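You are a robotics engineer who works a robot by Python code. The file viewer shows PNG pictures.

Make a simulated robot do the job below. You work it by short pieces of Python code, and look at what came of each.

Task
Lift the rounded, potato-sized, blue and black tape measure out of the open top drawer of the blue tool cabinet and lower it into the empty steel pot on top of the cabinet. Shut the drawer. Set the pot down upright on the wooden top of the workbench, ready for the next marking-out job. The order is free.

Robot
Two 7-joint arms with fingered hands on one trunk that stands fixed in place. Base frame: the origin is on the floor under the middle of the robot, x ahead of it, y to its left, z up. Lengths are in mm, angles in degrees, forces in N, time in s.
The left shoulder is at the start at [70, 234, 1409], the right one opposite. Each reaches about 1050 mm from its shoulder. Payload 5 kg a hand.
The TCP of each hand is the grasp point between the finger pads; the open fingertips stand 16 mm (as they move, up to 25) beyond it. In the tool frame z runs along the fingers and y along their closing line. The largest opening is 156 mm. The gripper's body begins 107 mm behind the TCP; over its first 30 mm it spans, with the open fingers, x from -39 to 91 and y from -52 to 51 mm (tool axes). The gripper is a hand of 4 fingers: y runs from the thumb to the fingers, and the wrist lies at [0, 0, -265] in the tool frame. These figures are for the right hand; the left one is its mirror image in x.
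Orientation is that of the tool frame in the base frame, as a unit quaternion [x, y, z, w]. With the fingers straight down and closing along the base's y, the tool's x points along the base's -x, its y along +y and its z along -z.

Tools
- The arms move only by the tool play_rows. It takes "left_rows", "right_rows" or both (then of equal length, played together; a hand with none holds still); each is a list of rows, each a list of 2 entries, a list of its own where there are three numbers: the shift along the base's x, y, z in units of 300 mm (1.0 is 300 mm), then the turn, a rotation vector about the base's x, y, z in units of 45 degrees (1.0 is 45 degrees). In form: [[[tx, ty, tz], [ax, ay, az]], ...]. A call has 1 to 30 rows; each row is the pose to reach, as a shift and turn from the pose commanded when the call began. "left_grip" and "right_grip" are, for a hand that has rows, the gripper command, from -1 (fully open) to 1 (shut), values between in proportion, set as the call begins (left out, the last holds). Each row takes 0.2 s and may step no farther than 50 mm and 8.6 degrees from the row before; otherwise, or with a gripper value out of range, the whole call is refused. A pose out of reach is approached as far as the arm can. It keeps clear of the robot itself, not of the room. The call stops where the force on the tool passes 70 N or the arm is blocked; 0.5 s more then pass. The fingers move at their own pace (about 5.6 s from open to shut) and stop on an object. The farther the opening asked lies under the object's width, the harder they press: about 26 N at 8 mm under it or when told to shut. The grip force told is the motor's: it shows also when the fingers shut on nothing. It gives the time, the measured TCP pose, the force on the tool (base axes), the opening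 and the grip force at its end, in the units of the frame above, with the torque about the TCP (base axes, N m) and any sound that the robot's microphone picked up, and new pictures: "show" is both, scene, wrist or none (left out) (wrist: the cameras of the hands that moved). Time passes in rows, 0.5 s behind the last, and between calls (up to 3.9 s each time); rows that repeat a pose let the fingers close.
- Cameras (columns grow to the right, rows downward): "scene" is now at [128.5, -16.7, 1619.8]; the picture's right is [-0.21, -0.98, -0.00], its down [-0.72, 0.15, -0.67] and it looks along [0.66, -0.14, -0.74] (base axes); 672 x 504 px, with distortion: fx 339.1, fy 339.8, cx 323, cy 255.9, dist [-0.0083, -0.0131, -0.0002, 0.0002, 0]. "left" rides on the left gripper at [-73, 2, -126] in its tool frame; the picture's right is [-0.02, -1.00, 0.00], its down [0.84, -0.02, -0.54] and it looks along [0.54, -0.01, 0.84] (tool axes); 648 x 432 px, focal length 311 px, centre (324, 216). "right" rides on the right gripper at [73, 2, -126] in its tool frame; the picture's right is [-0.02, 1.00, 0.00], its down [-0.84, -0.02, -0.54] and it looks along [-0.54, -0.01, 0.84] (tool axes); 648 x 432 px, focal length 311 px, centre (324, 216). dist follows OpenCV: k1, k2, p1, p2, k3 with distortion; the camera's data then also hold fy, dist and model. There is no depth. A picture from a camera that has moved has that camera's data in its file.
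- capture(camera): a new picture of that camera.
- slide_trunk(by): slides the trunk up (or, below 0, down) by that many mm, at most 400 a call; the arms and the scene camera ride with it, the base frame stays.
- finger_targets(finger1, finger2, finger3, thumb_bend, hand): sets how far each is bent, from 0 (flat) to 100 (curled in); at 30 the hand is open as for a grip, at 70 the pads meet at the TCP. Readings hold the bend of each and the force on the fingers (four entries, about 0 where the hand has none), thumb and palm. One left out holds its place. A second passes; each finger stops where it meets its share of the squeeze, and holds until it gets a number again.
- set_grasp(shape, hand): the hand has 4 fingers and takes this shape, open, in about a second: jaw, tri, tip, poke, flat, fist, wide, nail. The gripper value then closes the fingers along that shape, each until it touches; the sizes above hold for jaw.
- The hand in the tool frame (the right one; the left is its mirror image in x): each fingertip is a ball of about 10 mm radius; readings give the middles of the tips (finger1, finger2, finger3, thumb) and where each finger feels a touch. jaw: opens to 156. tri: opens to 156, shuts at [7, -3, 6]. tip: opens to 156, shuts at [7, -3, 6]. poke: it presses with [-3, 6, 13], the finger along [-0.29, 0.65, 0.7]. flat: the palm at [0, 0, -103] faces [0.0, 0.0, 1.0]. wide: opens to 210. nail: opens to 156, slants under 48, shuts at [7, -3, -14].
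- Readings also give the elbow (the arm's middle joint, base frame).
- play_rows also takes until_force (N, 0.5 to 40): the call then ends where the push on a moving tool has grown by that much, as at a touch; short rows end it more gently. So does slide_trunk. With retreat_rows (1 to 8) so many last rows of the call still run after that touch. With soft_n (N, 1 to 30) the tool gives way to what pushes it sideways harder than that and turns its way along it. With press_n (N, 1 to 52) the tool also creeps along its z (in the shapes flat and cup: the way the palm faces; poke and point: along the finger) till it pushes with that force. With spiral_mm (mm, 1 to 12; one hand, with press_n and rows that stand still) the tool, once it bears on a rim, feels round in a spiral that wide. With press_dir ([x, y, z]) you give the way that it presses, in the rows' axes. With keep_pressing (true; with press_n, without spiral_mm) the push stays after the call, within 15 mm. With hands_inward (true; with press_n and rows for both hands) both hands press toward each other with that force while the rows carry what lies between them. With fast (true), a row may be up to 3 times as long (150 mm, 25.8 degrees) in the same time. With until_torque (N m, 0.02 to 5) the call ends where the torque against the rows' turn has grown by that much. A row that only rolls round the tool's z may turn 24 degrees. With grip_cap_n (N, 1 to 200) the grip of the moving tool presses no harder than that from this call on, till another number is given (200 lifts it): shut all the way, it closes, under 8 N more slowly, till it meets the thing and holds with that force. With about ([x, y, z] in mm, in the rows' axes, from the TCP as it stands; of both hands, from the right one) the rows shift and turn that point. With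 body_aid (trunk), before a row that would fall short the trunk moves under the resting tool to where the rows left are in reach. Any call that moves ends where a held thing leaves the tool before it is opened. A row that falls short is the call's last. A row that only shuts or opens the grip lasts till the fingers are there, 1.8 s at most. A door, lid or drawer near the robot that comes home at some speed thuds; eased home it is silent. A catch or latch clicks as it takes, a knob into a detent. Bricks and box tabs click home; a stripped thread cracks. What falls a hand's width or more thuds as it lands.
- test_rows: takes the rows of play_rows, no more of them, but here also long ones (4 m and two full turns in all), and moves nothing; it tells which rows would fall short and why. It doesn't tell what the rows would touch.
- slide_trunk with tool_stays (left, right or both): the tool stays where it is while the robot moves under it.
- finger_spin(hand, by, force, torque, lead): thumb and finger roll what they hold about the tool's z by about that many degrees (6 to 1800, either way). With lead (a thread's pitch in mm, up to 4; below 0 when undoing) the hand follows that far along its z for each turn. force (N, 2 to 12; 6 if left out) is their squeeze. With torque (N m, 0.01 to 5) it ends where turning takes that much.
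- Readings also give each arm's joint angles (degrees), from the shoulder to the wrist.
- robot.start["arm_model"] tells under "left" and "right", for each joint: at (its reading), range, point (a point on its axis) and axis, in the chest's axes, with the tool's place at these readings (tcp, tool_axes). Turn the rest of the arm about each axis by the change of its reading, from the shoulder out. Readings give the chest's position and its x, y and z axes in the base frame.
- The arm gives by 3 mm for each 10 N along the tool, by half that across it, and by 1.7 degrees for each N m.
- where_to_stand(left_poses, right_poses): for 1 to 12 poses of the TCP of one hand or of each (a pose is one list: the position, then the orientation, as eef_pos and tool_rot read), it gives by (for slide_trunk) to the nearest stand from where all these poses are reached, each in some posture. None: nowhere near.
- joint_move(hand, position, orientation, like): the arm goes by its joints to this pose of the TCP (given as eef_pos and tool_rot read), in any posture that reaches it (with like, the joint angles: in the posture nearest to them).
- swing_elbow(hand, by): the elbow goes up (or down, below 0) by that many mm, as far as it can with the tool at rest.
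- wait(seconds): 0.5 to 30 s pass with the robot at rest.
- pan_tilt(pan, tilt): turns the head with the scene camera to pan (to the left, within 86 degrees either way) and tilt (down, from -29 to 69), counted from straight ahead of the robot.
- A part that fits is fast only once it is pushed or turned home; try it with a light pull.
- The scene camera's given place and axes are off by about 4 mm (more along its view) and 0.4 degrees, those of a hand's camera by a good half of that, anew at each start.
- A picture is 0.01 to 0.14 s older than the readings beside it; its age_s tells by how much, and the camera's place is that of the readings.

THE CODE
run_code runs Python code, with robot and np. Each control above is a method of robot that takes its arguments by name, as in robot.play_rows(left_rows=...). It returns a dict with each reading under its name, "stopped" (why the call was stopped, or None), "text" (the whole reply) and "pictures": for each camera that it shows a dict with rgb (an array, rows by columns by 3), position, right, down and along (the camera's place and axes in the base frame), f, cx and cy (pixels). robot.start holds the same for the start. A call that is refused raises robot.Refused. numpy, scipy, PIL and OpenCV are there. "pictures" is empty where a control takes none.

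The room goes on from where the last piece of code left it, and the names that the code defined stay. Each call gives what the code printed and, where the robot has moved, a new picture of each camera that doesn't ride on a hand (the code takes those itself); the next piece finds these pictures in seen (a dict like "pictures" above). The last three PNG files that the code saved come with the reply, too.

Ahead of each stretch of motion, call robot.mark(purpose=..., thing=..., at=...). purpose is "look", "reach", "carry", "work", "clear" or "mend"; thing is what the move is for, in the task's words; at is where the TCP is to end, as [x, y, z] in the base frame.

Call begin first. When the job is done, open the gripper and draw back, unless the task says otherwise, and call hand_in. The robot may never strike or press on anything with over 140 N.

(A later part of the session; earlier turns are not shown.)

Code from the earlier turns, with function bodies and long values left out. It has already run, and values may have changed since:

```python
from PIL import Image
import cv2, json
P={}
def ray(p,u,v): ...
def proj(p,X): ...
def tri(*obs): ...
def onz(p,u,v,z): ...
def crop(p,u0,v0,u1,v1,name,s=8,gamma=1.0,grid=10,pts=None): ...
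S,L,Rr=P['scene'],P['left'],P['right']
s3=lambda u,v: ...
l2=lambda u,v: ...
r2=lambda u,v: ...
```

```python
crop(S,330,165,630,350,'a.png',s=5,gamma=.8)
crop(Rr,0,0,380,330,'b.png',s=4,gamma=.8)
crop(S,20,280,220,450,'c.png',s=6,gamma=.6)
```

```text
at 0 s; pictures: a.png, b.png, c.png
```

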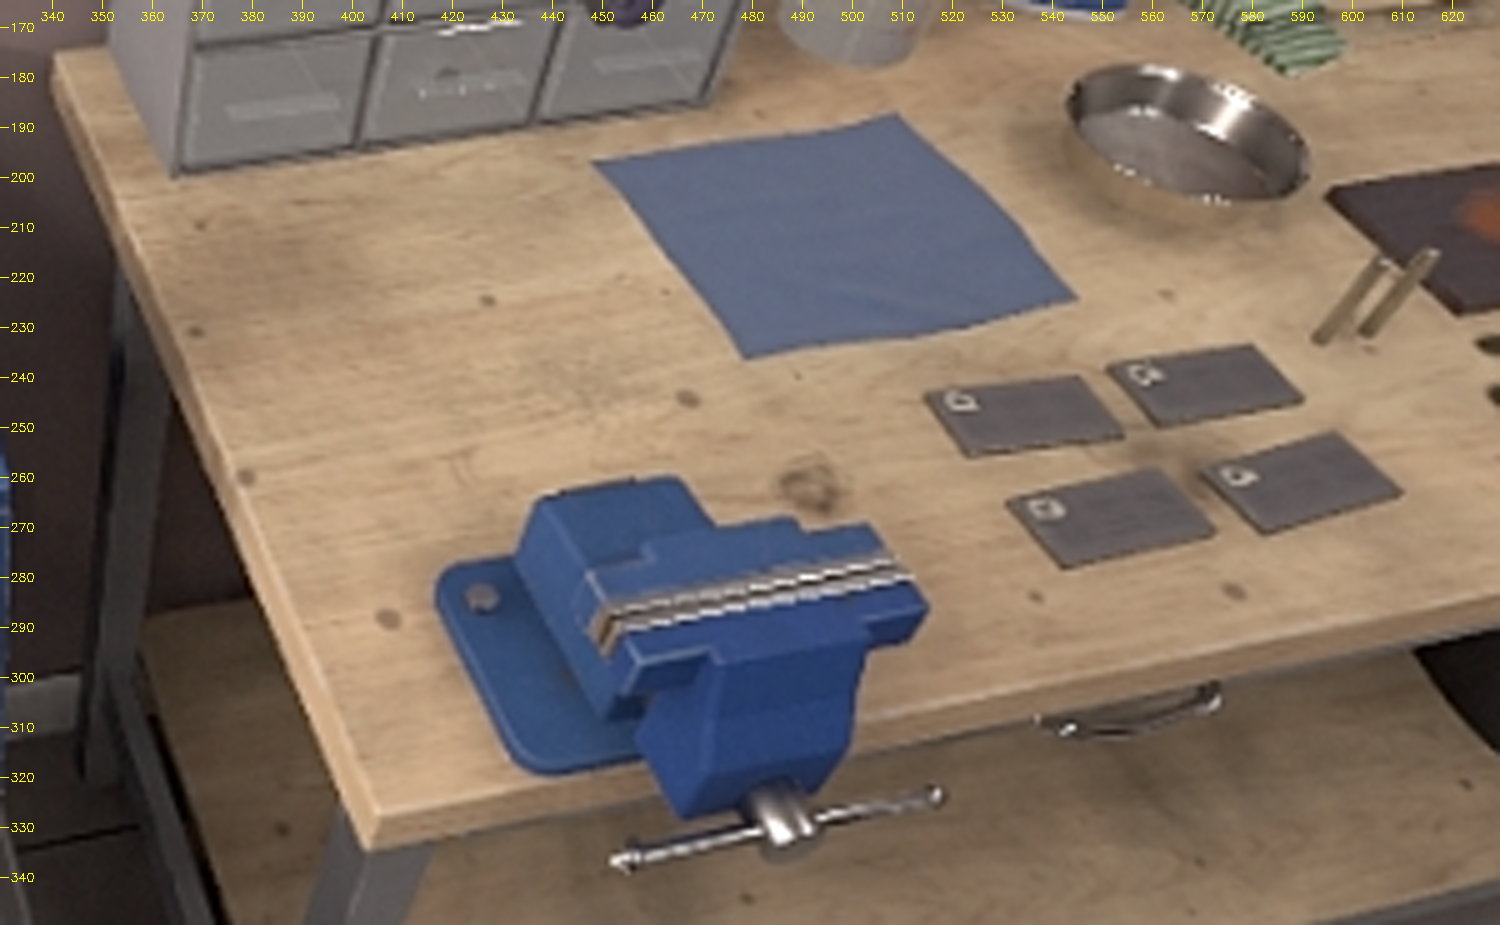

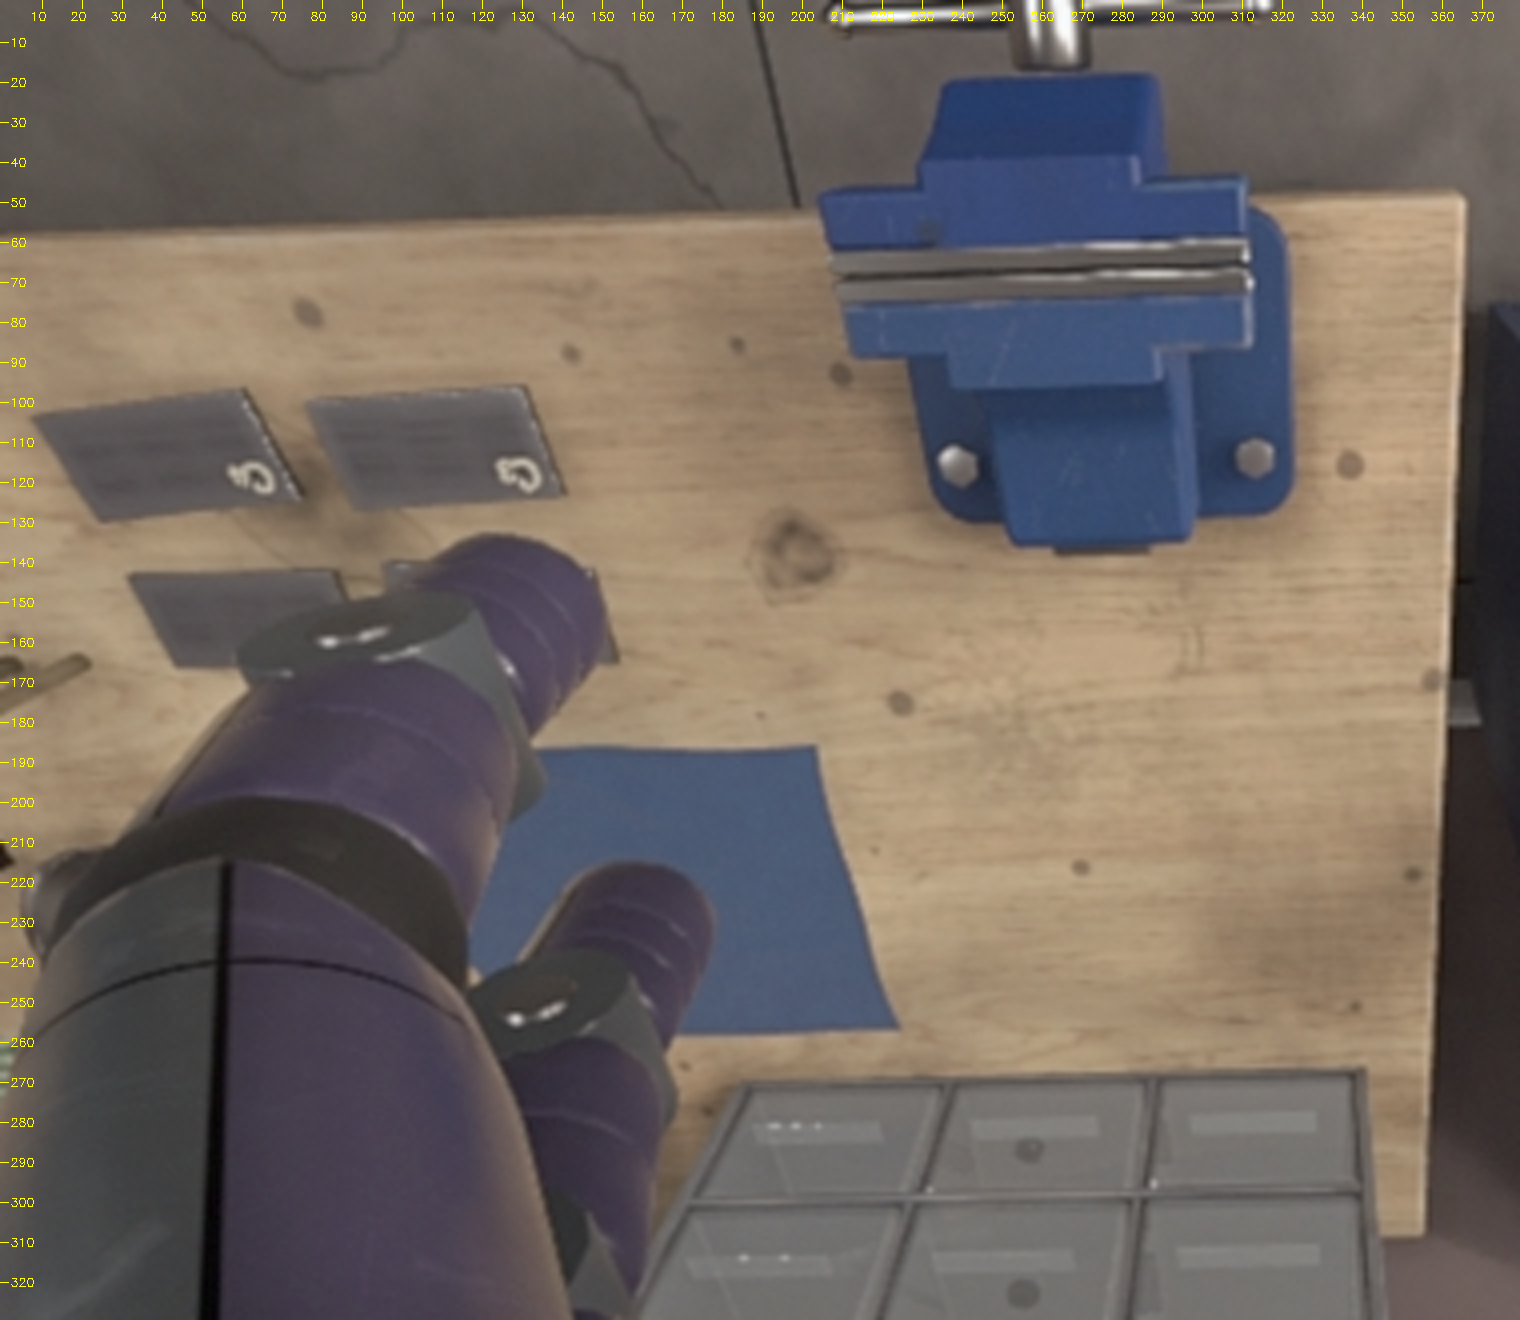

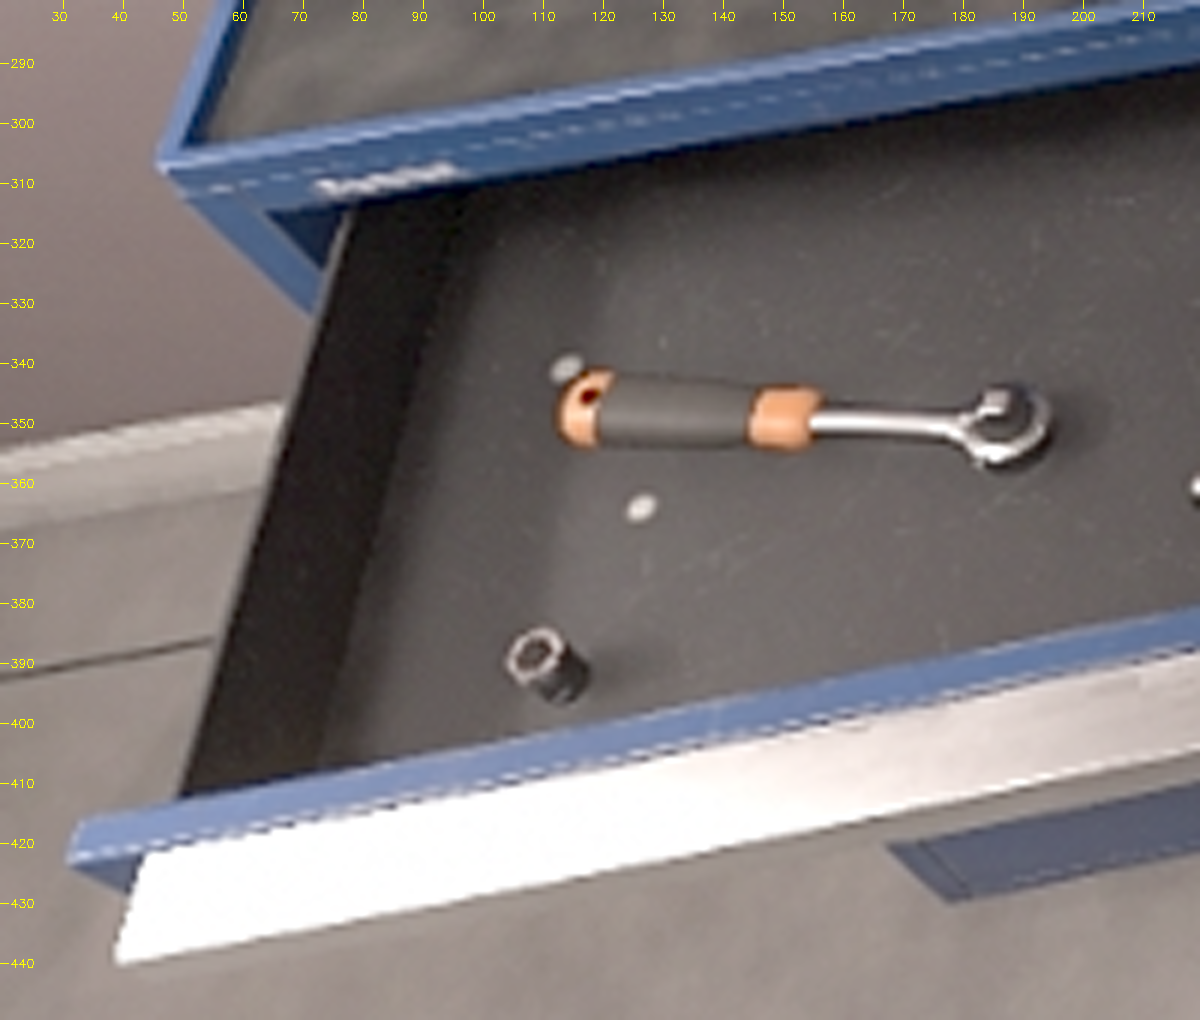

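```python
from scipy.optimize import least_squares
from scipy.spatial.transform import Rotation as Rot, Slerp
def cc(name,u0,v0,s): return lambda x,y:(name,u0+x/s-.5,v0+y/s-.5)
sa=cc('S',200,255,8); rb=cc('R',340,0,5); lc=cc('L',270,0,4)
sb=cc('S',330,165,5); rc=cc('R',0,0,4); sc=cc('S',20,280,6); l2=cc('L',0,0,2)
feat={
'dot':([sa(312,808),rb(1173,326),lc(191,200)],'floor'),
'dot2':([sc(641,507),l2(317,47)],'floor'),
'scr1':([sa(668,707),rb(867,369),lc(451,176)],'floor'),
'scr2':([sa(755,683),rb(791,378),lc(517,172)],'floor'),
'scr3':([sa(932,821),lc(597,318)],'floor'),
'sock':([sc(535,654),l2(306,140)],None),
'sock2':([sa(323,411),rb(1058,669)],None),
'btn':([sa(845,299),rb(673,677)],None),
'b1':([sb(388,619),rc(1350,464),lc(1415,48)],'bench'),
'b2':([sb(246,477),rc(1432,680)],'bench'),
'b3':([sb(196,331),rc(1413,874)],'bench'),
'b4':([sb(487,300),rc(1080,867)],'bench'),
'b5':([sb(688,398),rc(901,703)],'bench'),
'b6':([sb(1036,597),rc(571,353)],'bench'),
'b7':([sb(1234,592),rc(308,313)],'bench'),
'b8':([sb(201,225),rc(1355,1006)],'bench'),
'bolt':([sb(482,596),rc(1255,457)],None),
'org':([sb(447,75),rc(1029,1149)],None),
'dfr':([sa(1166,808),lc(757,494)],'df'),
'dfr2':([sa(1175,853),lc(753,527)],'df'),
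'dfl':([sc(82,822),l2(165,232)],'df'),
'hr':([sa(1119,992),lc(677,600)],None),
'cabFR':([sa(1052,50),rb(516,818)],None),
}
views={'S':(S,'scene'),'L':(L,'left'),'R':(Rr,'right')}
def adj(p,e):
    q=dict(p);M=np.stack([p['right'],p['down'],p['along']],1)
    M2=M@Rot.from_rotvec(np.radians(e[3:6])).as_matrix()
    q['position']=np.array(p['position'])+M@e[:3];q['right'],q['down'],q['along']=M2.T
    return q
def BA(verbose=True):
    names=list(feat);planes=sorted({f[1] for f in feat.values() if f[1]})
    X0=np.array([tri(*[(views[n][0],u,v) for n,u,v in feat[k][0]])[0] for k in names])
    z0=[np.mean([X0[i,2] for i,k in enumerate(names) if feat[k][1]==pl]) for pl in planes]
    cams=['scene','left','right']
    def un(x): return {c:x[6*i:6*i+6] for i,c in enumerate(cams)},x[18:18+len(planes)],x[18+len(planes):].reshape(-1,3)
    def res(x):
        E,z,X=un(x);r=[]
        r+=list(E['scene']/np.array([3,3,5,.3,.3,.3]))
        for c in cams[1:]: r+=list(E[c]/np.array([1.7,1.7,2.5,.17,.17,.17]))
        V={n:adj(p,E[c]) for n,(p,c) in views.items()}
        for i,k in enumerate(names):
            for n,u,v in feat[k][0]: r+=list((proj(V[n],X[i])[0]-[u,v])/.4)
            if feat[k][1]: r.append((X[i,2]-z[planes.index(feat[k][1])])/.5)
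        return np.array(r)
    sol=least_squares(res,np.r_[np.zeros(18),z0,X0.ravel()],loss='soft_l1',f_scale=2,x_scale='jac')
    E,z,X=un(sol.x)
    V={n:adj(p,E[c]) for n,(p,c) in views.items()}
    if verbose:
        print({c:e.round(2) for c,e in E.items()},dict(zip(planes,z.round(1))))
        for i,k in enumerate(names): print(k,X[i].round(1),[(proj(V[n],X[i])[0]-[u,v]).round(1).tolist() for n,u,v in feat[k][0]])
    return E,V
E,V=BA()
```

```text
{'scene': array([ 1.8 ,  0.21, -6.79, -0.28,  0.15, -0.06]), 'left': array([ 0.48, -1.78,  8.55,  0.05,  0.08,  0.01]), 'right': array([ 0.96,  1.55, -4.7 , -0.11,  0.11,  0.13])} {'bench': np.float64(894.0), 'df': np.float64(923.6), 'floor': np.float64(830.1)}
dot [542.3 108.4 830.1] [[-0.2, -0.0], [-0.1, -0.1], [0.1, -0.0]]
dot2 [575.4 380.3 830. ] [[-0.1, -0.1], [0.0, 0.0]]
scr1 [554.4  -5.5 830.1] [[-0.0, -0.3], [-0.1, -0.2], [-0.1, 0.0]]
scr2 [556.8 -34.3 830.1] [[0.1, -0.2], [-0.1, -0.2], [-0.1, -0.1]]
scr3 [498.3 -81.  830.1] [[0.0, -0.0], [-0.0, 0.0]]
sock [506.3 396.5 856.6] [[0.1, 0.0], [-0.1, 0.0]]
sock2 [667.5  92.6 860.6] [[0.2, 0.3], [0.1, 0.3]]
btn [654.4 -83.1 893.9] [[-0.0, -0.0], [-0.0, -0.0]]
b1 [ 609.7 -352.6  894.1] [[0.1, -0.0], [-0.1, 0.0], [-0.1, -0.0]]
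b2 [ 722.4 -309.8  894. ] [[-0.0, -0.1], [0.0, -0.0]]
b3 [ 844.2 -316.9  894. ] [[-0.1, 0.0], [-0.1, -0.0]]
b4 [ 834.3 -507.9  894. ] [[0.2, -0.1], [0.2, -0.0]]
b5 [ 728.2 -590.4  894. ] [[-0.1, -0.0], [-0.0, -0.0]]
b6 [ 550.9 -704.5  894. ] [[-0.1, -0.1], [-0.0, -0.1]]
b7 [ 531.2 -815.3  894. ] [[0.0, -0.2], [0.0, -0.1]]
b8 [ 941.5 -350.4  894. ] [[-0.1, -0.1], [-0.1, -0.1]]
bolt [ 599.5 -396.6  915.4] [[-0.0, -0.0], [-0.0, -0.0]]
org [1044.6 -565.1  909.8] [[0.1, 0.2], [0.1, 0.2]]
dfr [ 444.9 -136.3  923.4] [[-0.5, -0.0], [0.3, 0.2]]
dfr2 [ 431.2 -137.1  923.7] [[0.3, -0.0], [-0.2, -0.1]]
dfl [442.6 500.1 923.6] [[-0.3, 0.0], [0.2, -0.2]]
hr [ 397.2 -112.3  923.1] [[-0.0, 0.0], [0.0, -0.0]]
cabFR [ 683.6 -160.6  962.6] [[0.7, 1.4], [0.3, 0.7]]
at 0 s; pictures: none, as the robot has not moved
```

```python
S2,L2,R2=V['S'],V['L'],V['R']
g=lambda t:(V[t[0]],t[1],t[2])
print('wall top L',[onz(*g(lc(*a)),z) for z in (900,910) for a in [(712,466),(818,10)]])
print('wall top R',[onz(*g(rb(*a)),z) for z in (900,910) for a in [(712,55),(562,775)]])
print('wall top S',[onz(*g(sa(*a)),z) for z in (900,910) for a in [(1097,812),(935,180)]])
print('wall bottom L',[onz(*g(lc(*a)),830) for a in [(657,425),(742,10)]])
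print('cab front S',[onz(*g(t),962) for t in [sa(1052,62),sa(600,140),sa(0,246),sc(160,170)]])
print('cab front R',[onz(*g(t),962) for t in [rb(516,818),rb(750,815),rb(1500,795)]])
print('lock',tri(g(sa(927,146)),g(rb(625,785))))
print('tape nose',tri(g(sa(868,437)),g(rb(620,593))),onz(*g(sa(868,437)),830),onz(*g(rb(620,593)),830))
crop(S2,276,272,322,316,'a.png',s=22,gamma=.5,grid=5)
crop(R2,448,110,500,166,'b.png',s=18,gamma=.5,grid=5)
```

```text
wall top L [array([ 450.4, -122.9,  900. ]), array([ 615.6, -122. ,  900. ]), array([ 453. , -118.9,  910. ]), array([ 615.2, -118. ,  910. ])]
wall top R [array([ 449.4, -121.8,  900. ]), array([ 691.8, -121.1,  900. ]), array([ 449.3, -126.1,  910. ]), array([ 687.6, -125.4,  910. ])]
wall top S [array([ 458.2, -121.9,  900. ]), array([ 692.6, -121.3,  900. ]), array([ 453.5, -120.4,  910. ]), array([ 684.7, -119.8,  910. ])]
wall bottom L [array([ 451.1, -119.5,  830. ]), array([ 617.4, -118.5,  830. ])]
cab front S [array([ 683.9, -158.9,  962. ]), array([681.4, -11.9, 962. ]), array([677.1, 172.4, 962. ]), array([682.3, 523.6, 962. ])]
cab front R [array([ 682.4, -161.2,  962. ]), array([683.5, -75.5, 962. ]), array([682.9, 196. , 962. ])]
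lock (array([ 678. , -115. ,  939.9]), [2.0, 2.0])
tape nose (array([637.6, -85.9, 836.1]), [0.4, 0.4]) [641.1 -86.6 830. ] [639.7 -82.9 830. ]
at 0 s; pictures: a.png, b.png
```

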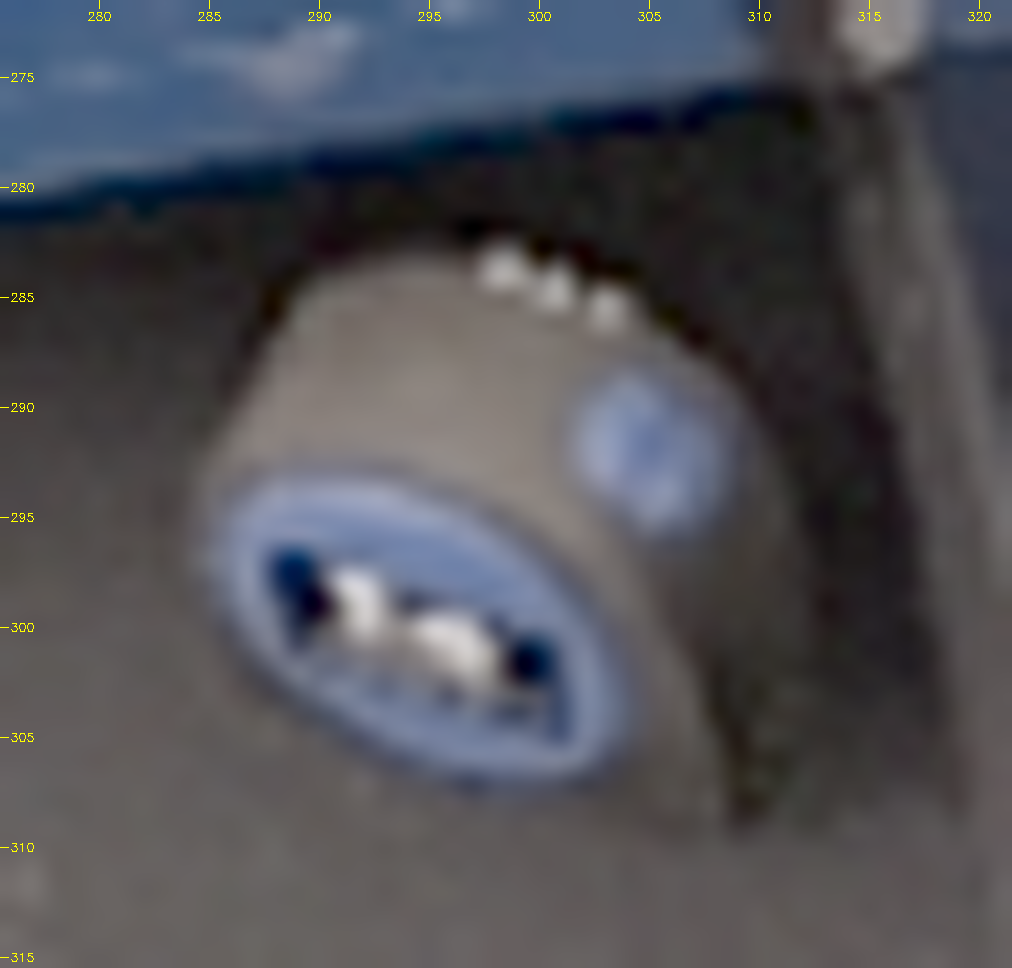

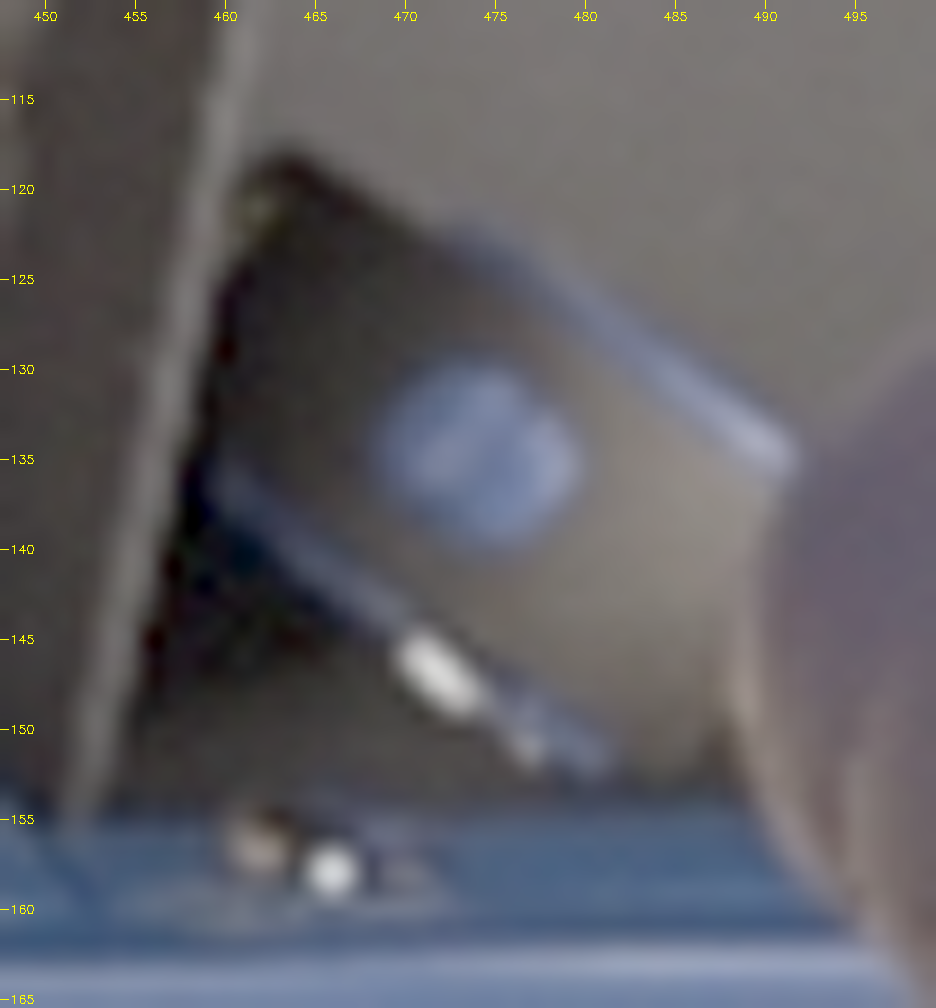

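```python
ta=cc('S',276,272,22); tb=cc('R',448,110,18)
ell=[ta(*a) for a in [(207,555),(235,497),(320,470),(420,482),(510,535),(585,620),(625,705),(595,770),(510,787),(410,762),(320,712),(240,635)]]
edge1=[tb(*a) for a in [(470,240),(560,290),(680,375),(790,450)]]
edge2=[tb(*a) for a in [(210,490),(300,570),(380,635),(590,780)]]
th=np.linspace(0,2*np.pi,720)
def circ(C,r,a):
    t=np.array([np.cos(a),np.sin(a),0]);return C+r*(np.outer(np.cos(th),t)+np.outer(np.sin(th),[0,0,1]))
def dmin(p,pts,u,v): return np.min(np.linalg.norm(proj(p,pts)-[u,v],axis=1))
def res(x):
    c=circ(x[:3],x[3],x[4]);n=np.array([np.sin(x[4]),-np.cos(x[4]),0])
    return [dmin(S2,c,u,v) for _,u,v in ell]+[dmin(R2,c,u,v) for _,u,v in edge1]+[dmin(R2,c+n*x[5],u,v) for _,u,v in edge2]
sol=least_squares(res,[655,-55,863,27,np.radians(55),36],diff_step=None,x_scale=[1,1,1,1,.02,1])
x=sol.x;print(x.round(1),np.degrees(x[4]),np.round(sol.fun,1))
n=np.array([np.sin(x[4]),-np.cos(x[4]),0]);print('centre',x[:3]+n*x[5]/2)
print('clip',tri(g(ta(553,288)),g(tb(485,712))))
# pot
pa=cc('S',255,175,8); pb=cc('R',430,90,5)
rimS=[pa(*a) for a in [(128,278),(150,215),(210,178),(295,162),(380,178),(430,220),(440,255),(420,305),(360,347),(280,363),(200,350),(150,318)]]
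rimR=[pb(*a) for a in [(205,830),(218,775),(235,880),(430,683),(460,693)]]
botS=[pa(*a) for a in [(185,572),(230,600),(300,612),(370,597),(425,565)]]
botR=[pb(*a) for a in [(110,610),(170,535),(250,515),(315,535)]]
def hc(cx,cy,z,r): return np.stack([cx+r*np.cos(th),cy+r*np.sin(th),np.full_like(th,z)],1)
def res(x):
    a=hc(x[0],x[1],x[2],x[3]);b=hc(x[0],x[1],x[4],x[5])
    return [dmin(V[n],a,u,v) for n,u,v in rimS+rimR]+[dmin(V[n],b,u,v) for n,u,v in botS+botR]
sp=least_squares(res,[790,-70,1075,48,955,48]);print(sp.x.round(1),np.round(sp.fun,1))
print('cab lower lip', [ (lambda o,d:(o+d*(683-o[0])/d[0]).round(1))(*ray(*g(t))) for t in [sa(860,166),sa(400,245),sa(985,148)]])
```

```text
[653.4 -52.6 865.9  29.1   1.   38. ] 56.03797774724247 [0.2 0.4 0.1 0.7 0.4 0.3 0.4 0.  0.2 0.2 0.2 0.  0.6 0.1 0.1 0.5 0.1 0.
 0.1 0.1]
centre [669.17831461 -63.23782621 865.9088355 ]
clip (array([683.5, -75.1, 891.7]), [1.3, 1.3])
[ 798.3  -75.3 1068.3   49.4  954.6   48.1] [0.  0.1 0.3 0.2 0.1 0.2 0.3 0.3 0.3 0.3 0.1 0.1 0.1 0.2 0.4 0.5 0.3 0.4
 0.1 0.  0.1 0.6 1.1 0.4 0.  0. ]
cab lower lip [array([683. , -94.4, 926. ]), array([683. ,  56.6, 923.8]), array([ 683. , -136.6,  924.8])]
at 0 s; pictures: none, as the robot has not moved
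```

```python
st=robot.start
def toolT(r,h): return np.array(r[h+'_eef_pos'],float),Rot.from_quat(r[h+'_tool_rot']).as_matrix()
pL,RL=toolT(st,'left');pR,RR=toolT(st,'right')
tipsL=np.array(st['left_fingertips'])@RL.T+pL;tipsR=np.array(st['right_fingertips'])@RR.T+pR
crop(S2,60,0,270,240,'a.png',s=6,gamma=.6,pts=tipsL)
crop(S2,420,0,630,180,'b.png',s=6,gamma=.6,pts=tipsR)
```

```text
at 0 s; pictures: a.png, b.png
```

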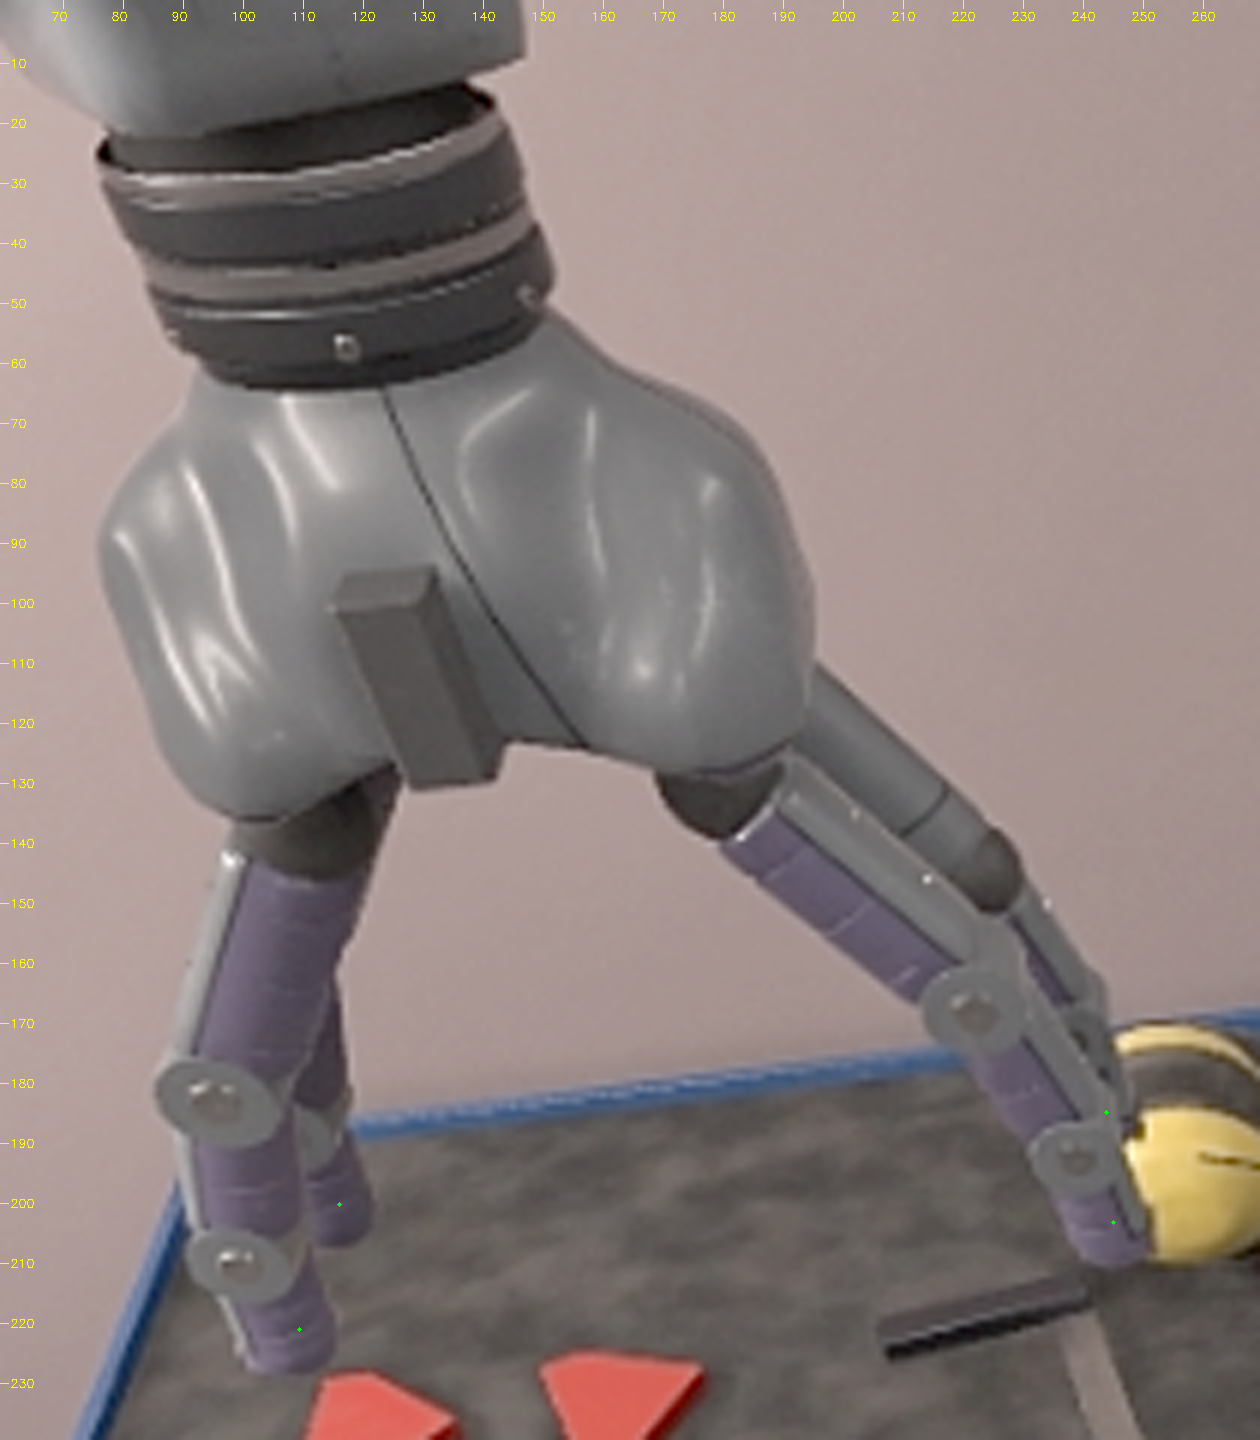

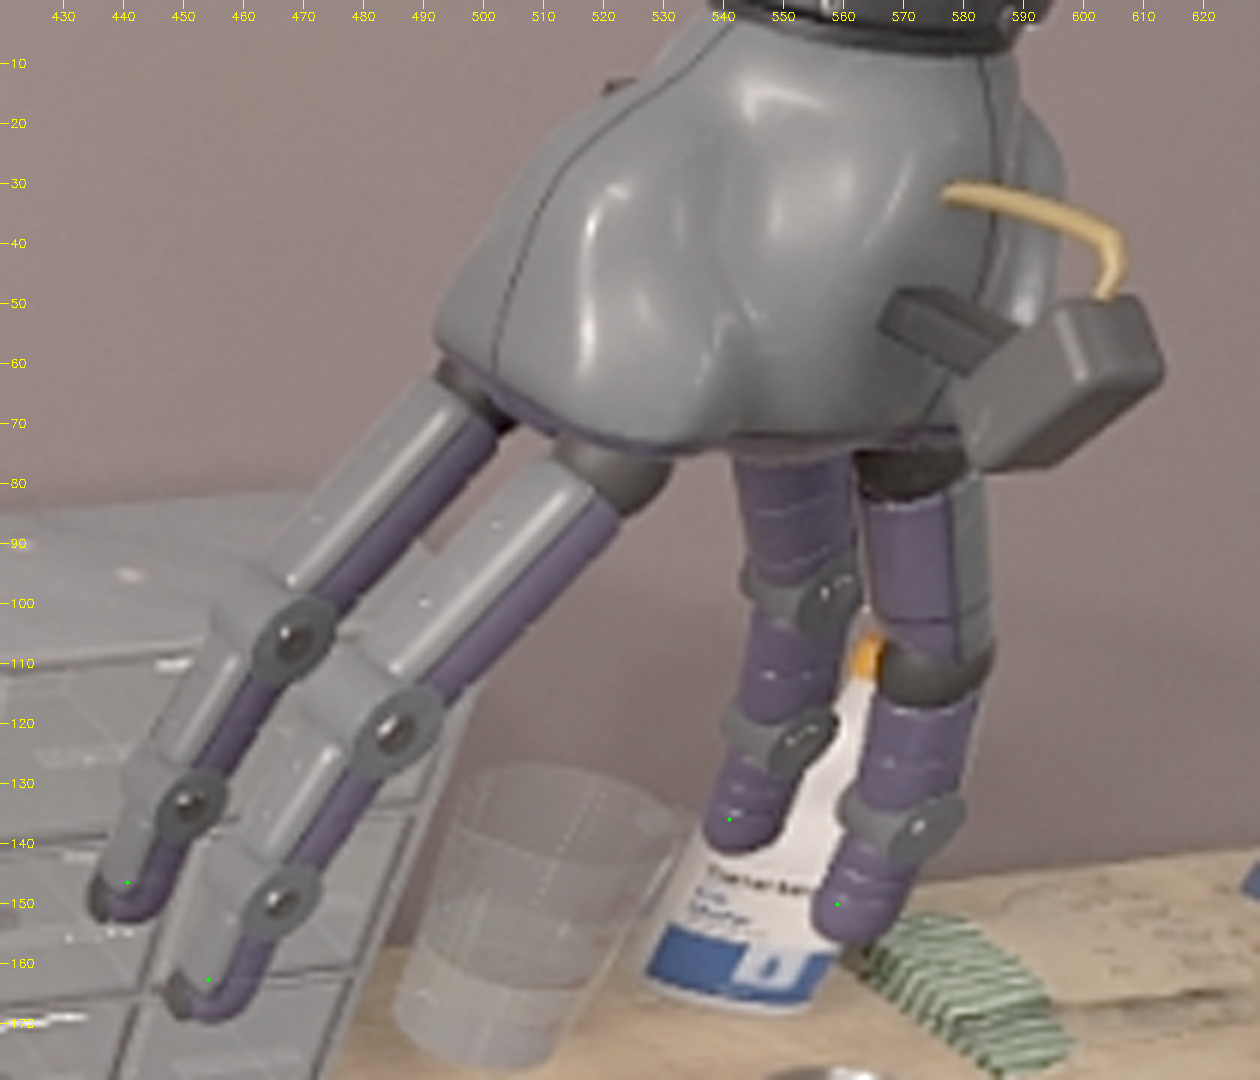

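```python
def onx(p,u,v,x):
    o,d=ray(p,u,v);return o+d*(x-o[0])/d[0]
ha=cc('S',60,0,6);hb=cc('S',420,0,6)
for nm,t,dx in [('pip+',ha(215,1103),35),('dip+',ha(238,1267),34),('base+',ha(305,830),22),('pip-',ha(973,1013),35),('dip-',ha(1076,1158),34),('base-',ha(720,780),22),('tip+',ha(290,1330),22),('tip-',ha(1106,1225),22)]:
    print(nm,((onx(*g(t),pL[0]-dx)-pL)@RL).round(1))
for nm,t,dx in [('pip+',hb(391,729),35),('dip+',hb(281,901),34),('base+',hb(612,465),22),('pip+2',hb(291,639),-9),('dip+2',hb(191,803),-10)]:
    print(nm,((onx(*g(t),pR[0]-dx)-pR)@RR).round(1))
print('R pip',((tri(g(hb(391,729)),(R2,1180/2,390/2))[0]-pR)@RR).round(1),'dip',((tri(g(hb(281,901)),(R2,1098/2,288/2))[0]-pR)@RR).round(1))
print([m for m in dir(robot) if not m.startswith('_')])
```

```text
pip+ [ 35.   71.9 -60.4]
dip+ [ 34.   85.7 -21.4]
base+ [  22.    38.8 -105.5]
pip- [ 35.  -70.2 -60.5]
dip- [ 34.  -83.6 -22. ]
base- [  22.   -34.3 -106.8]
tip+ [22.  89.8  5.6]
tip- [ 22.  -85.9   6.1]
pip+ [ 35.   71.9 -60.6]
dip+ [ 34.   83.4 -21. ]
base+ [  22.    32.3 -106.5]
pip+2 [ -9.   71.5 -60.4]
dip+2 [-10.   83.8 -21.6]
R pip [ 33.1  70.3 -59.4] dip [ 32.9  82.9 -20.7]
['Refused', 'start']
at 0 s; pictures: none, as the robot has not moved
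```

```python
from scipy.interpolate import CubicSpline
Rdown=Rot.from_quat([0,1,0,0])
def Rz(a): return Rot.from_euler('z',a,degrees=True)
def Ry(a): return Rot.from_euler('y',a,degrees=True)
last=dict(robot.start)
def pose(h): return np.array(last[h+'_eef_pos'],float),Rot.from_quat(last[h+'_tool_rot'])
def bez(pts,n=400):
    pts=np.array(pts,float);t=np.linspace(0,1,n)[:,None,None];q=np.repeat(pts[None],n,0)
    while q.shape[1]>1: q=q[:,:-1]*(1-t)+q[:,1:]*t
    return q[:,0]
def ease(n,ramp=3):
    v=np.array([min(1,(i+.7)/ramp,(n-i-.3)/ramp) for i in range(n)]);return np.cumsum(v)/v.sum()
def plan(h,ctrl,R1=None,step=42,astep=7.5,rot_end=1.0,rot_start=0.0,start=None,nmin=2,ramp=3):
    p0,R0=start or pose(h)
    c=bez([p0]+list(ctrl));s=np.r_[0,np.cumsum(np.linalg.norm(np.diff(c,axis=0),axis=1))]
    rv=np.degrees((R1*R0.inv()).as_rotvec()) if R1 is not None else np.zeros(3)
    for n in range(nmin,31):
        u=ease(n,ramp);Pp=np.stack([np.interp(u*s[-1],s,c[:,k]) for k in range(3)],1)-p0
        w=np.clip((u-rot_start)/(rot_end-rot_start),0,1);A=np.outer(w,rv)
        if np.linalg.norm(np.diff(np.r_[[np.zeros(3)],Pp],axis=0),axis=1).max()<=step and np.linalg.norm(np.diff(np.r_[[np.zeros(3)],A],axis=0),axis=1).max()<=astep: break
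    return [[(p/300).tolist(),(a/45).tolist()] for p,a in zip(Pp,A)]
def gv(w): return float(1-2*w/156)
def show(r,h):
    global last
    last=r
    print('t',r['time_s'],'stopped',r['stopped'])
    for k in r:
        if k.startswith(h+'_') or k in('chest position',) or 'sound' in k: print(' ',k,r[k])
def cam(r,c): return adj(r['pictures'][c],E[c])
def save(p,name,s=2,gamma=.7,pts=None): crop(p,0,0,p['rgb'].shape[1],p['rgb'].shape[0],name,s=s,gamma=gamma,grid=50,pts=pts)
print('handle lip',onx(*g(sa(1117,1032)),397.2),onx(*g(sa(1119,992)),397.2))
for a in (90,-90):
    rows=plan('left',[[424,190,1200],[424,190,1050],[424,190,903]],Rz(a)*Rdown,rot_end=.85)
    p0,R0=pose('left')
    ex=[[((np.array(p)-p0)/300).tolist(),(np.degrees((Rq*R0.inv()).as_rotvec())/45).tolist()] for p,Rq in [([310,190,903],Rz(a)*Rdown),([540,190,960],Ry(-45)*Rz(a)*Rdown),([672,190,967],Ry(-45)*Rz(a)*Rdown)]]
    print(a,len(rows),robot.test_rows(left_rows=rows+ex)['text'])
```

```text
handle lip [ 397.2        -112.96215207  895.91903468] [ 397.2        -112.44196867  923.09026717]
90 17 every row is in reach
left fingertips at the last pose, as now bent (base frame): [[615.0, 212.0, 901.0], [615.0, 168.0, 901.0], [739.0, 168.0, 1025.0], [739.0, 212.0, 1025.0]]
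-90 17 every row is in reach
left fingertips at the last pose, as now bent (base frame): [[739.0, 168.0, 1025.0], [739.0, 212.0, 1025.0], [615.0, 212.0, 901.0], [615.0, 168.0, 901.0]]
at 0 s; pictures: scene
```

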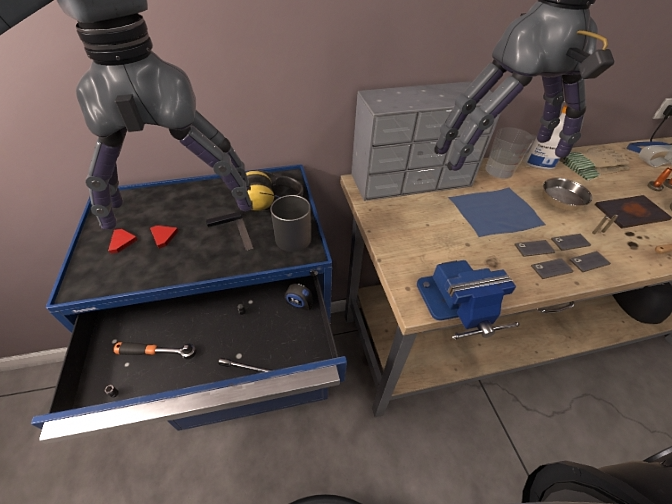

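```python
robot.mark(purpose="reach",thing="top drawer",at=[421,190,903])
rows=plan('left',[[421,190,1200],[421,190,1050],[421,190,903]],Rz(90)*Rdown,rot_end=.85)
r=robot.play_rows(left_rows=rows,left_grip=gv(90),show="both")
show(r,'left')
save(cam(r,'left'),'l.png')
```

```text
t 3.8 stopped None
  left_eef_pos [422.1, 191.8, 903.1]
  left_tool_rot [-0.706, 0.708, 0.0, -0.001]
  left_force [0.9, 0.5, 0.1]
  left_torque [0.04, -0.01, 0.03]
  left_grip_width 90.0
  left_finger_force 0.1
  left_shape jaw
  left_bend [47.0, 47.0, 47.0, 47.0]
  left_finger forces [0.1, 0.0, 0.1, 0.0, 0.0, 0.0]
  left_fingertips [[-22.6, 54.1, 5.9], [22.1, 54.4, 6.2], [22.0, -54.2, 5.3], [-21.6, -55.2, 6.9]]
  left_joint angles [68.8, 63.8, -100.4, 115.1, -112.2, 68.1, 56.4]
  left_elbow [240.2, 532.5, 1339.5]
  chest position [0.2, 0.4, 1409.0]
at 4 s; pictures: scene, l.png
```

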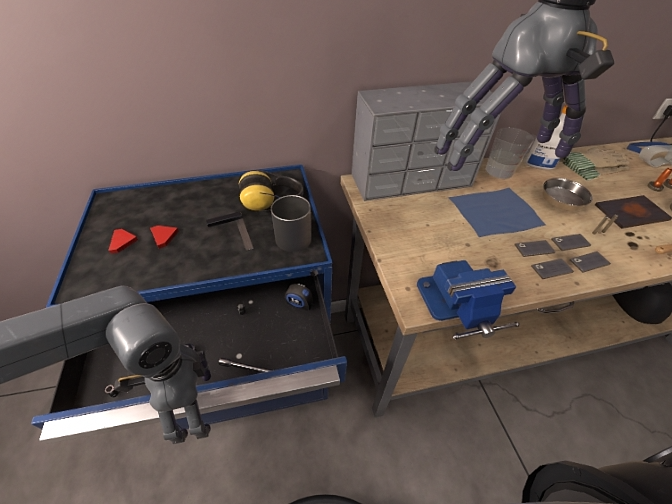

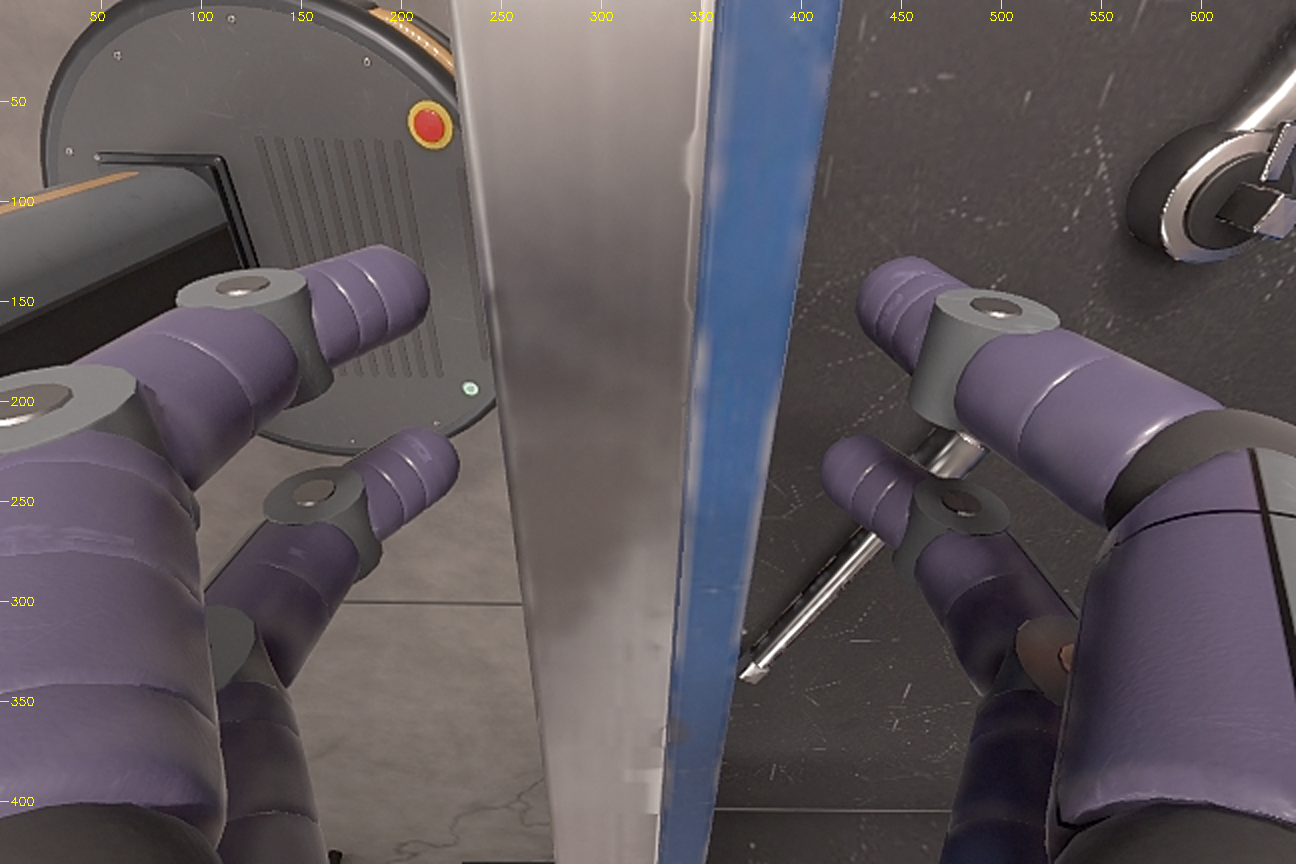

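```python
L90=cam(r,'left');r90=r
robot.mark(purpose="work",thing="top drawer",at=[310,191,903])
rows=plan('left',[[310,191.8,903.1]],step=5,ramp=2)
r=robot.play_rows(left_rows=rows,until_force=16,show="both")
show(r,'left');print(r['text'][:400])
save(cam(r,'left'),'l.png')
```

```text
t 9.3 stopped None
  left_eef_pos [310.5, 190.8, 903.4]
  left_tool_rot [-0.706, 0.708, 0.0, -0.001]
  left_force [1.3, 0.3, -0.5]
  left_torque [-0.01, 0.04, 0.0]
  left_grip_width 88.5
  left_finger_force 0.1
  left_shape jaw
  left_bend [47.0, 47.0, 47.0, 47.0]
  left_finger forces [0.1, 0.0, 0.5, 0.1, 0.7, 0.0]
  left_fingertips [[-22.6, 54.1, 5.9], [22.1, 54.4, 6.2], [22.0, -54.2, 5.3], [-21.6, -54.2, 6.4]]
  left_touch [None, None, [22.0, -46.2, 6.4], [-21.9, -44.6, 5.5]]
  left_joint angles [66.1, 72.1, -105.2, 130.9, -122.4, 67.6, 66.4]
  left_elbow [193.2, 555.9, 1344.7]
  chest position [0.4, 0.3, 1408.4]
time_s: 9.3
left_eef_pos: [310.5, 190.8, 903.4]
left_tool_rot: [-0.706, 0.708, 0.0, -0.001]
left_force: [1.3, 0.3, -0.5]
left_torque: [-0.01, 0.04, 0.0]
left_grip_width: 88.5
left_finger_force: 0.1
left_shape: jaw
left_bend: [47.0, 47.0, 47.0, 47.0]
left_finger forces: [0.1, 0.0, 0.5, 0.1, 0.7, 0.0]
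left_fingertips: [[-22.6, 54.1, 5.9], [22.1, 54.4, 6.2], [22.0, -54.2, 5.3], [-21.6, -54.2, 6.4]]
l
at 9 s; pictures: scene, l.png
```

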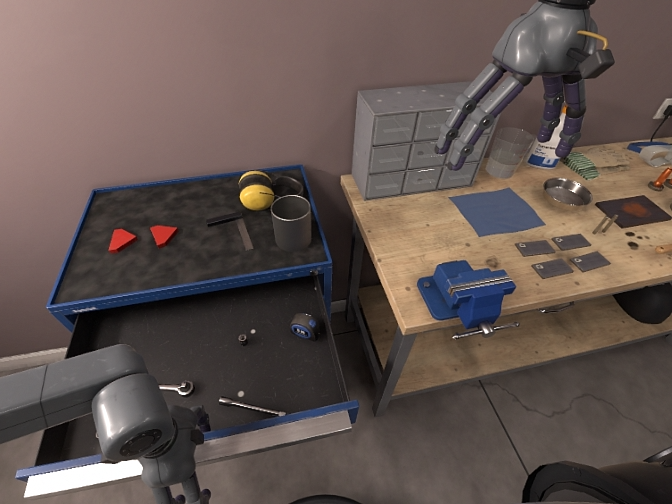

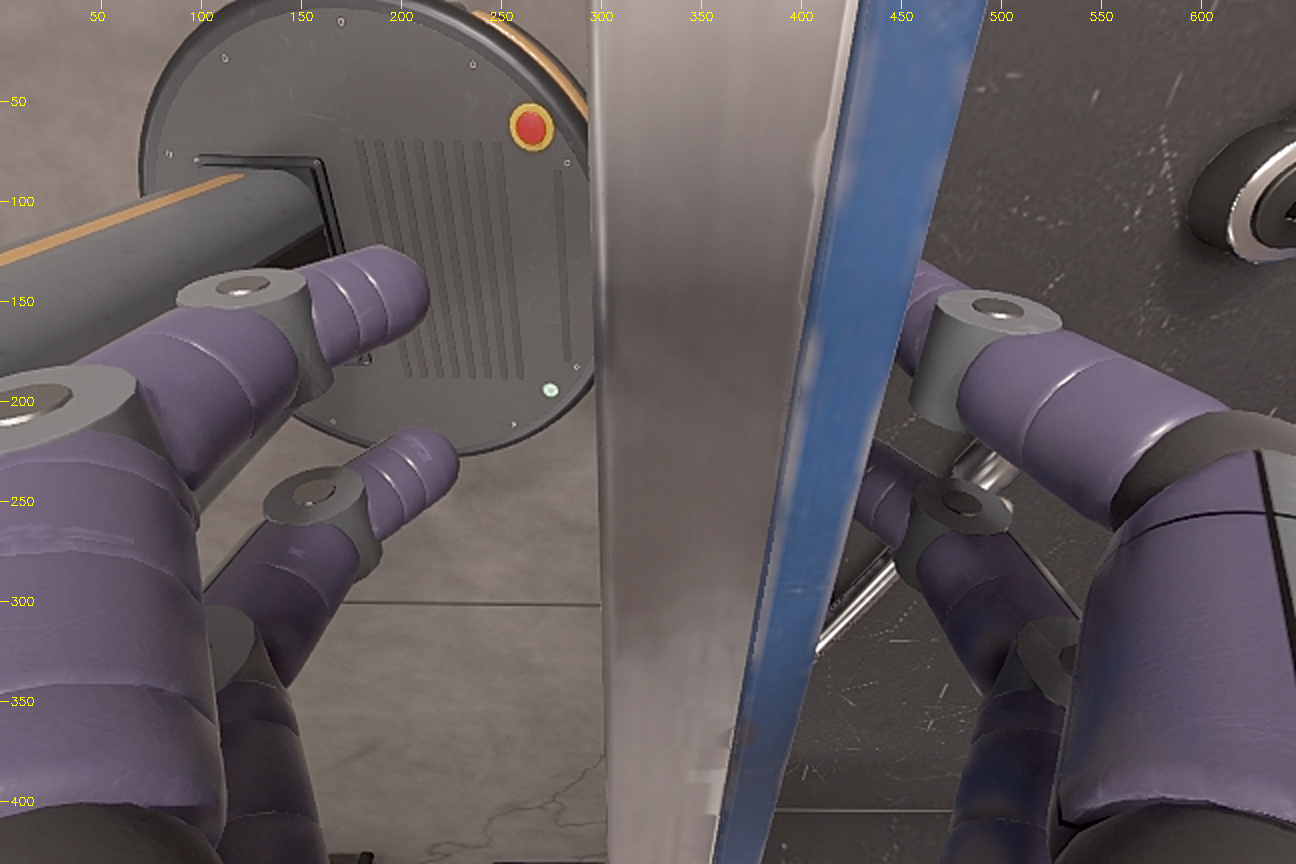

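```python
S3=cam(r,'scene')
print(S3['position'],S2['position'])
pl,Rl=toolT(r90,'left')
def intool(p,u,v,pp,RRm,xt):
    o,d=ray(p,u,v);o=(o-pp)@RRm;d=d@RRm;return (o+d*(xt-o[0])/d[0]).round(1)
Lraw=r90['pictures']['left']
for nm,(u,v),xt in [('dip',(242,286),-33),('pip',(20,403),-33.5),('dip2',(314,492),11),('dipT',(995,307),-33),('dip3',(954,502),11),('tip',(384,293),-22),('tipT',(903,302),-22)]:
    print(nm,intool(Lraw,u/2,v/2,pl,Rl,xt),intool(L90,u/2,v/2,pl,Rl,xt))
for nm,(u,v),xt in [('dip',(130,288),-33),('pip',(15,405),-33.5),('dipT',(1152,310),-33)]:
    print('open',nm,intool(L,u/2,v/2,pL,RL,xt))
c=circ(x[:3]+[-95,0,0],x[3],x[4])[::30]
crop(S3,225,295,365,440,'a.png',s=8,gamma=.6,pts=np.r_[c,[[542.3-95,108.4,830.1],[654.4-95,-83.1,893.9],[444.9-95,-136.3,923.4]]])
```

```text
[ 123.69585125  -17.29035338 1624.57716177] [ 123.49517212  -17.48805235 1624.67628157]
dip [-33.   71.1 -22.9] [-33.   64.9 -22.9]
pip [-33.5  74.3 -63.7] [-33.5  67.7 -60.5]
dip2 [ 11.  70. -24.] [ 11.   66.8 -19.6]
dipT [-33.  -58.3 -24.5] [-33.  -54.3 -24.4]
dip3 [ 11.  -64.7 -23.3] [ 11.  -62.9 -19. ]
tip [-22.   58.8   4.3] [-22.   54.5   4.4]
tipT [-22.  -55.8   6.1] [-22.  -53.    6.2]
open dip [-33.   90.6 -22.8]
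open pip [-33.5  76.1 -63.3]
open dipT [-33.  -90.5 -22.1]
at 9 s; pictures: a.png
```

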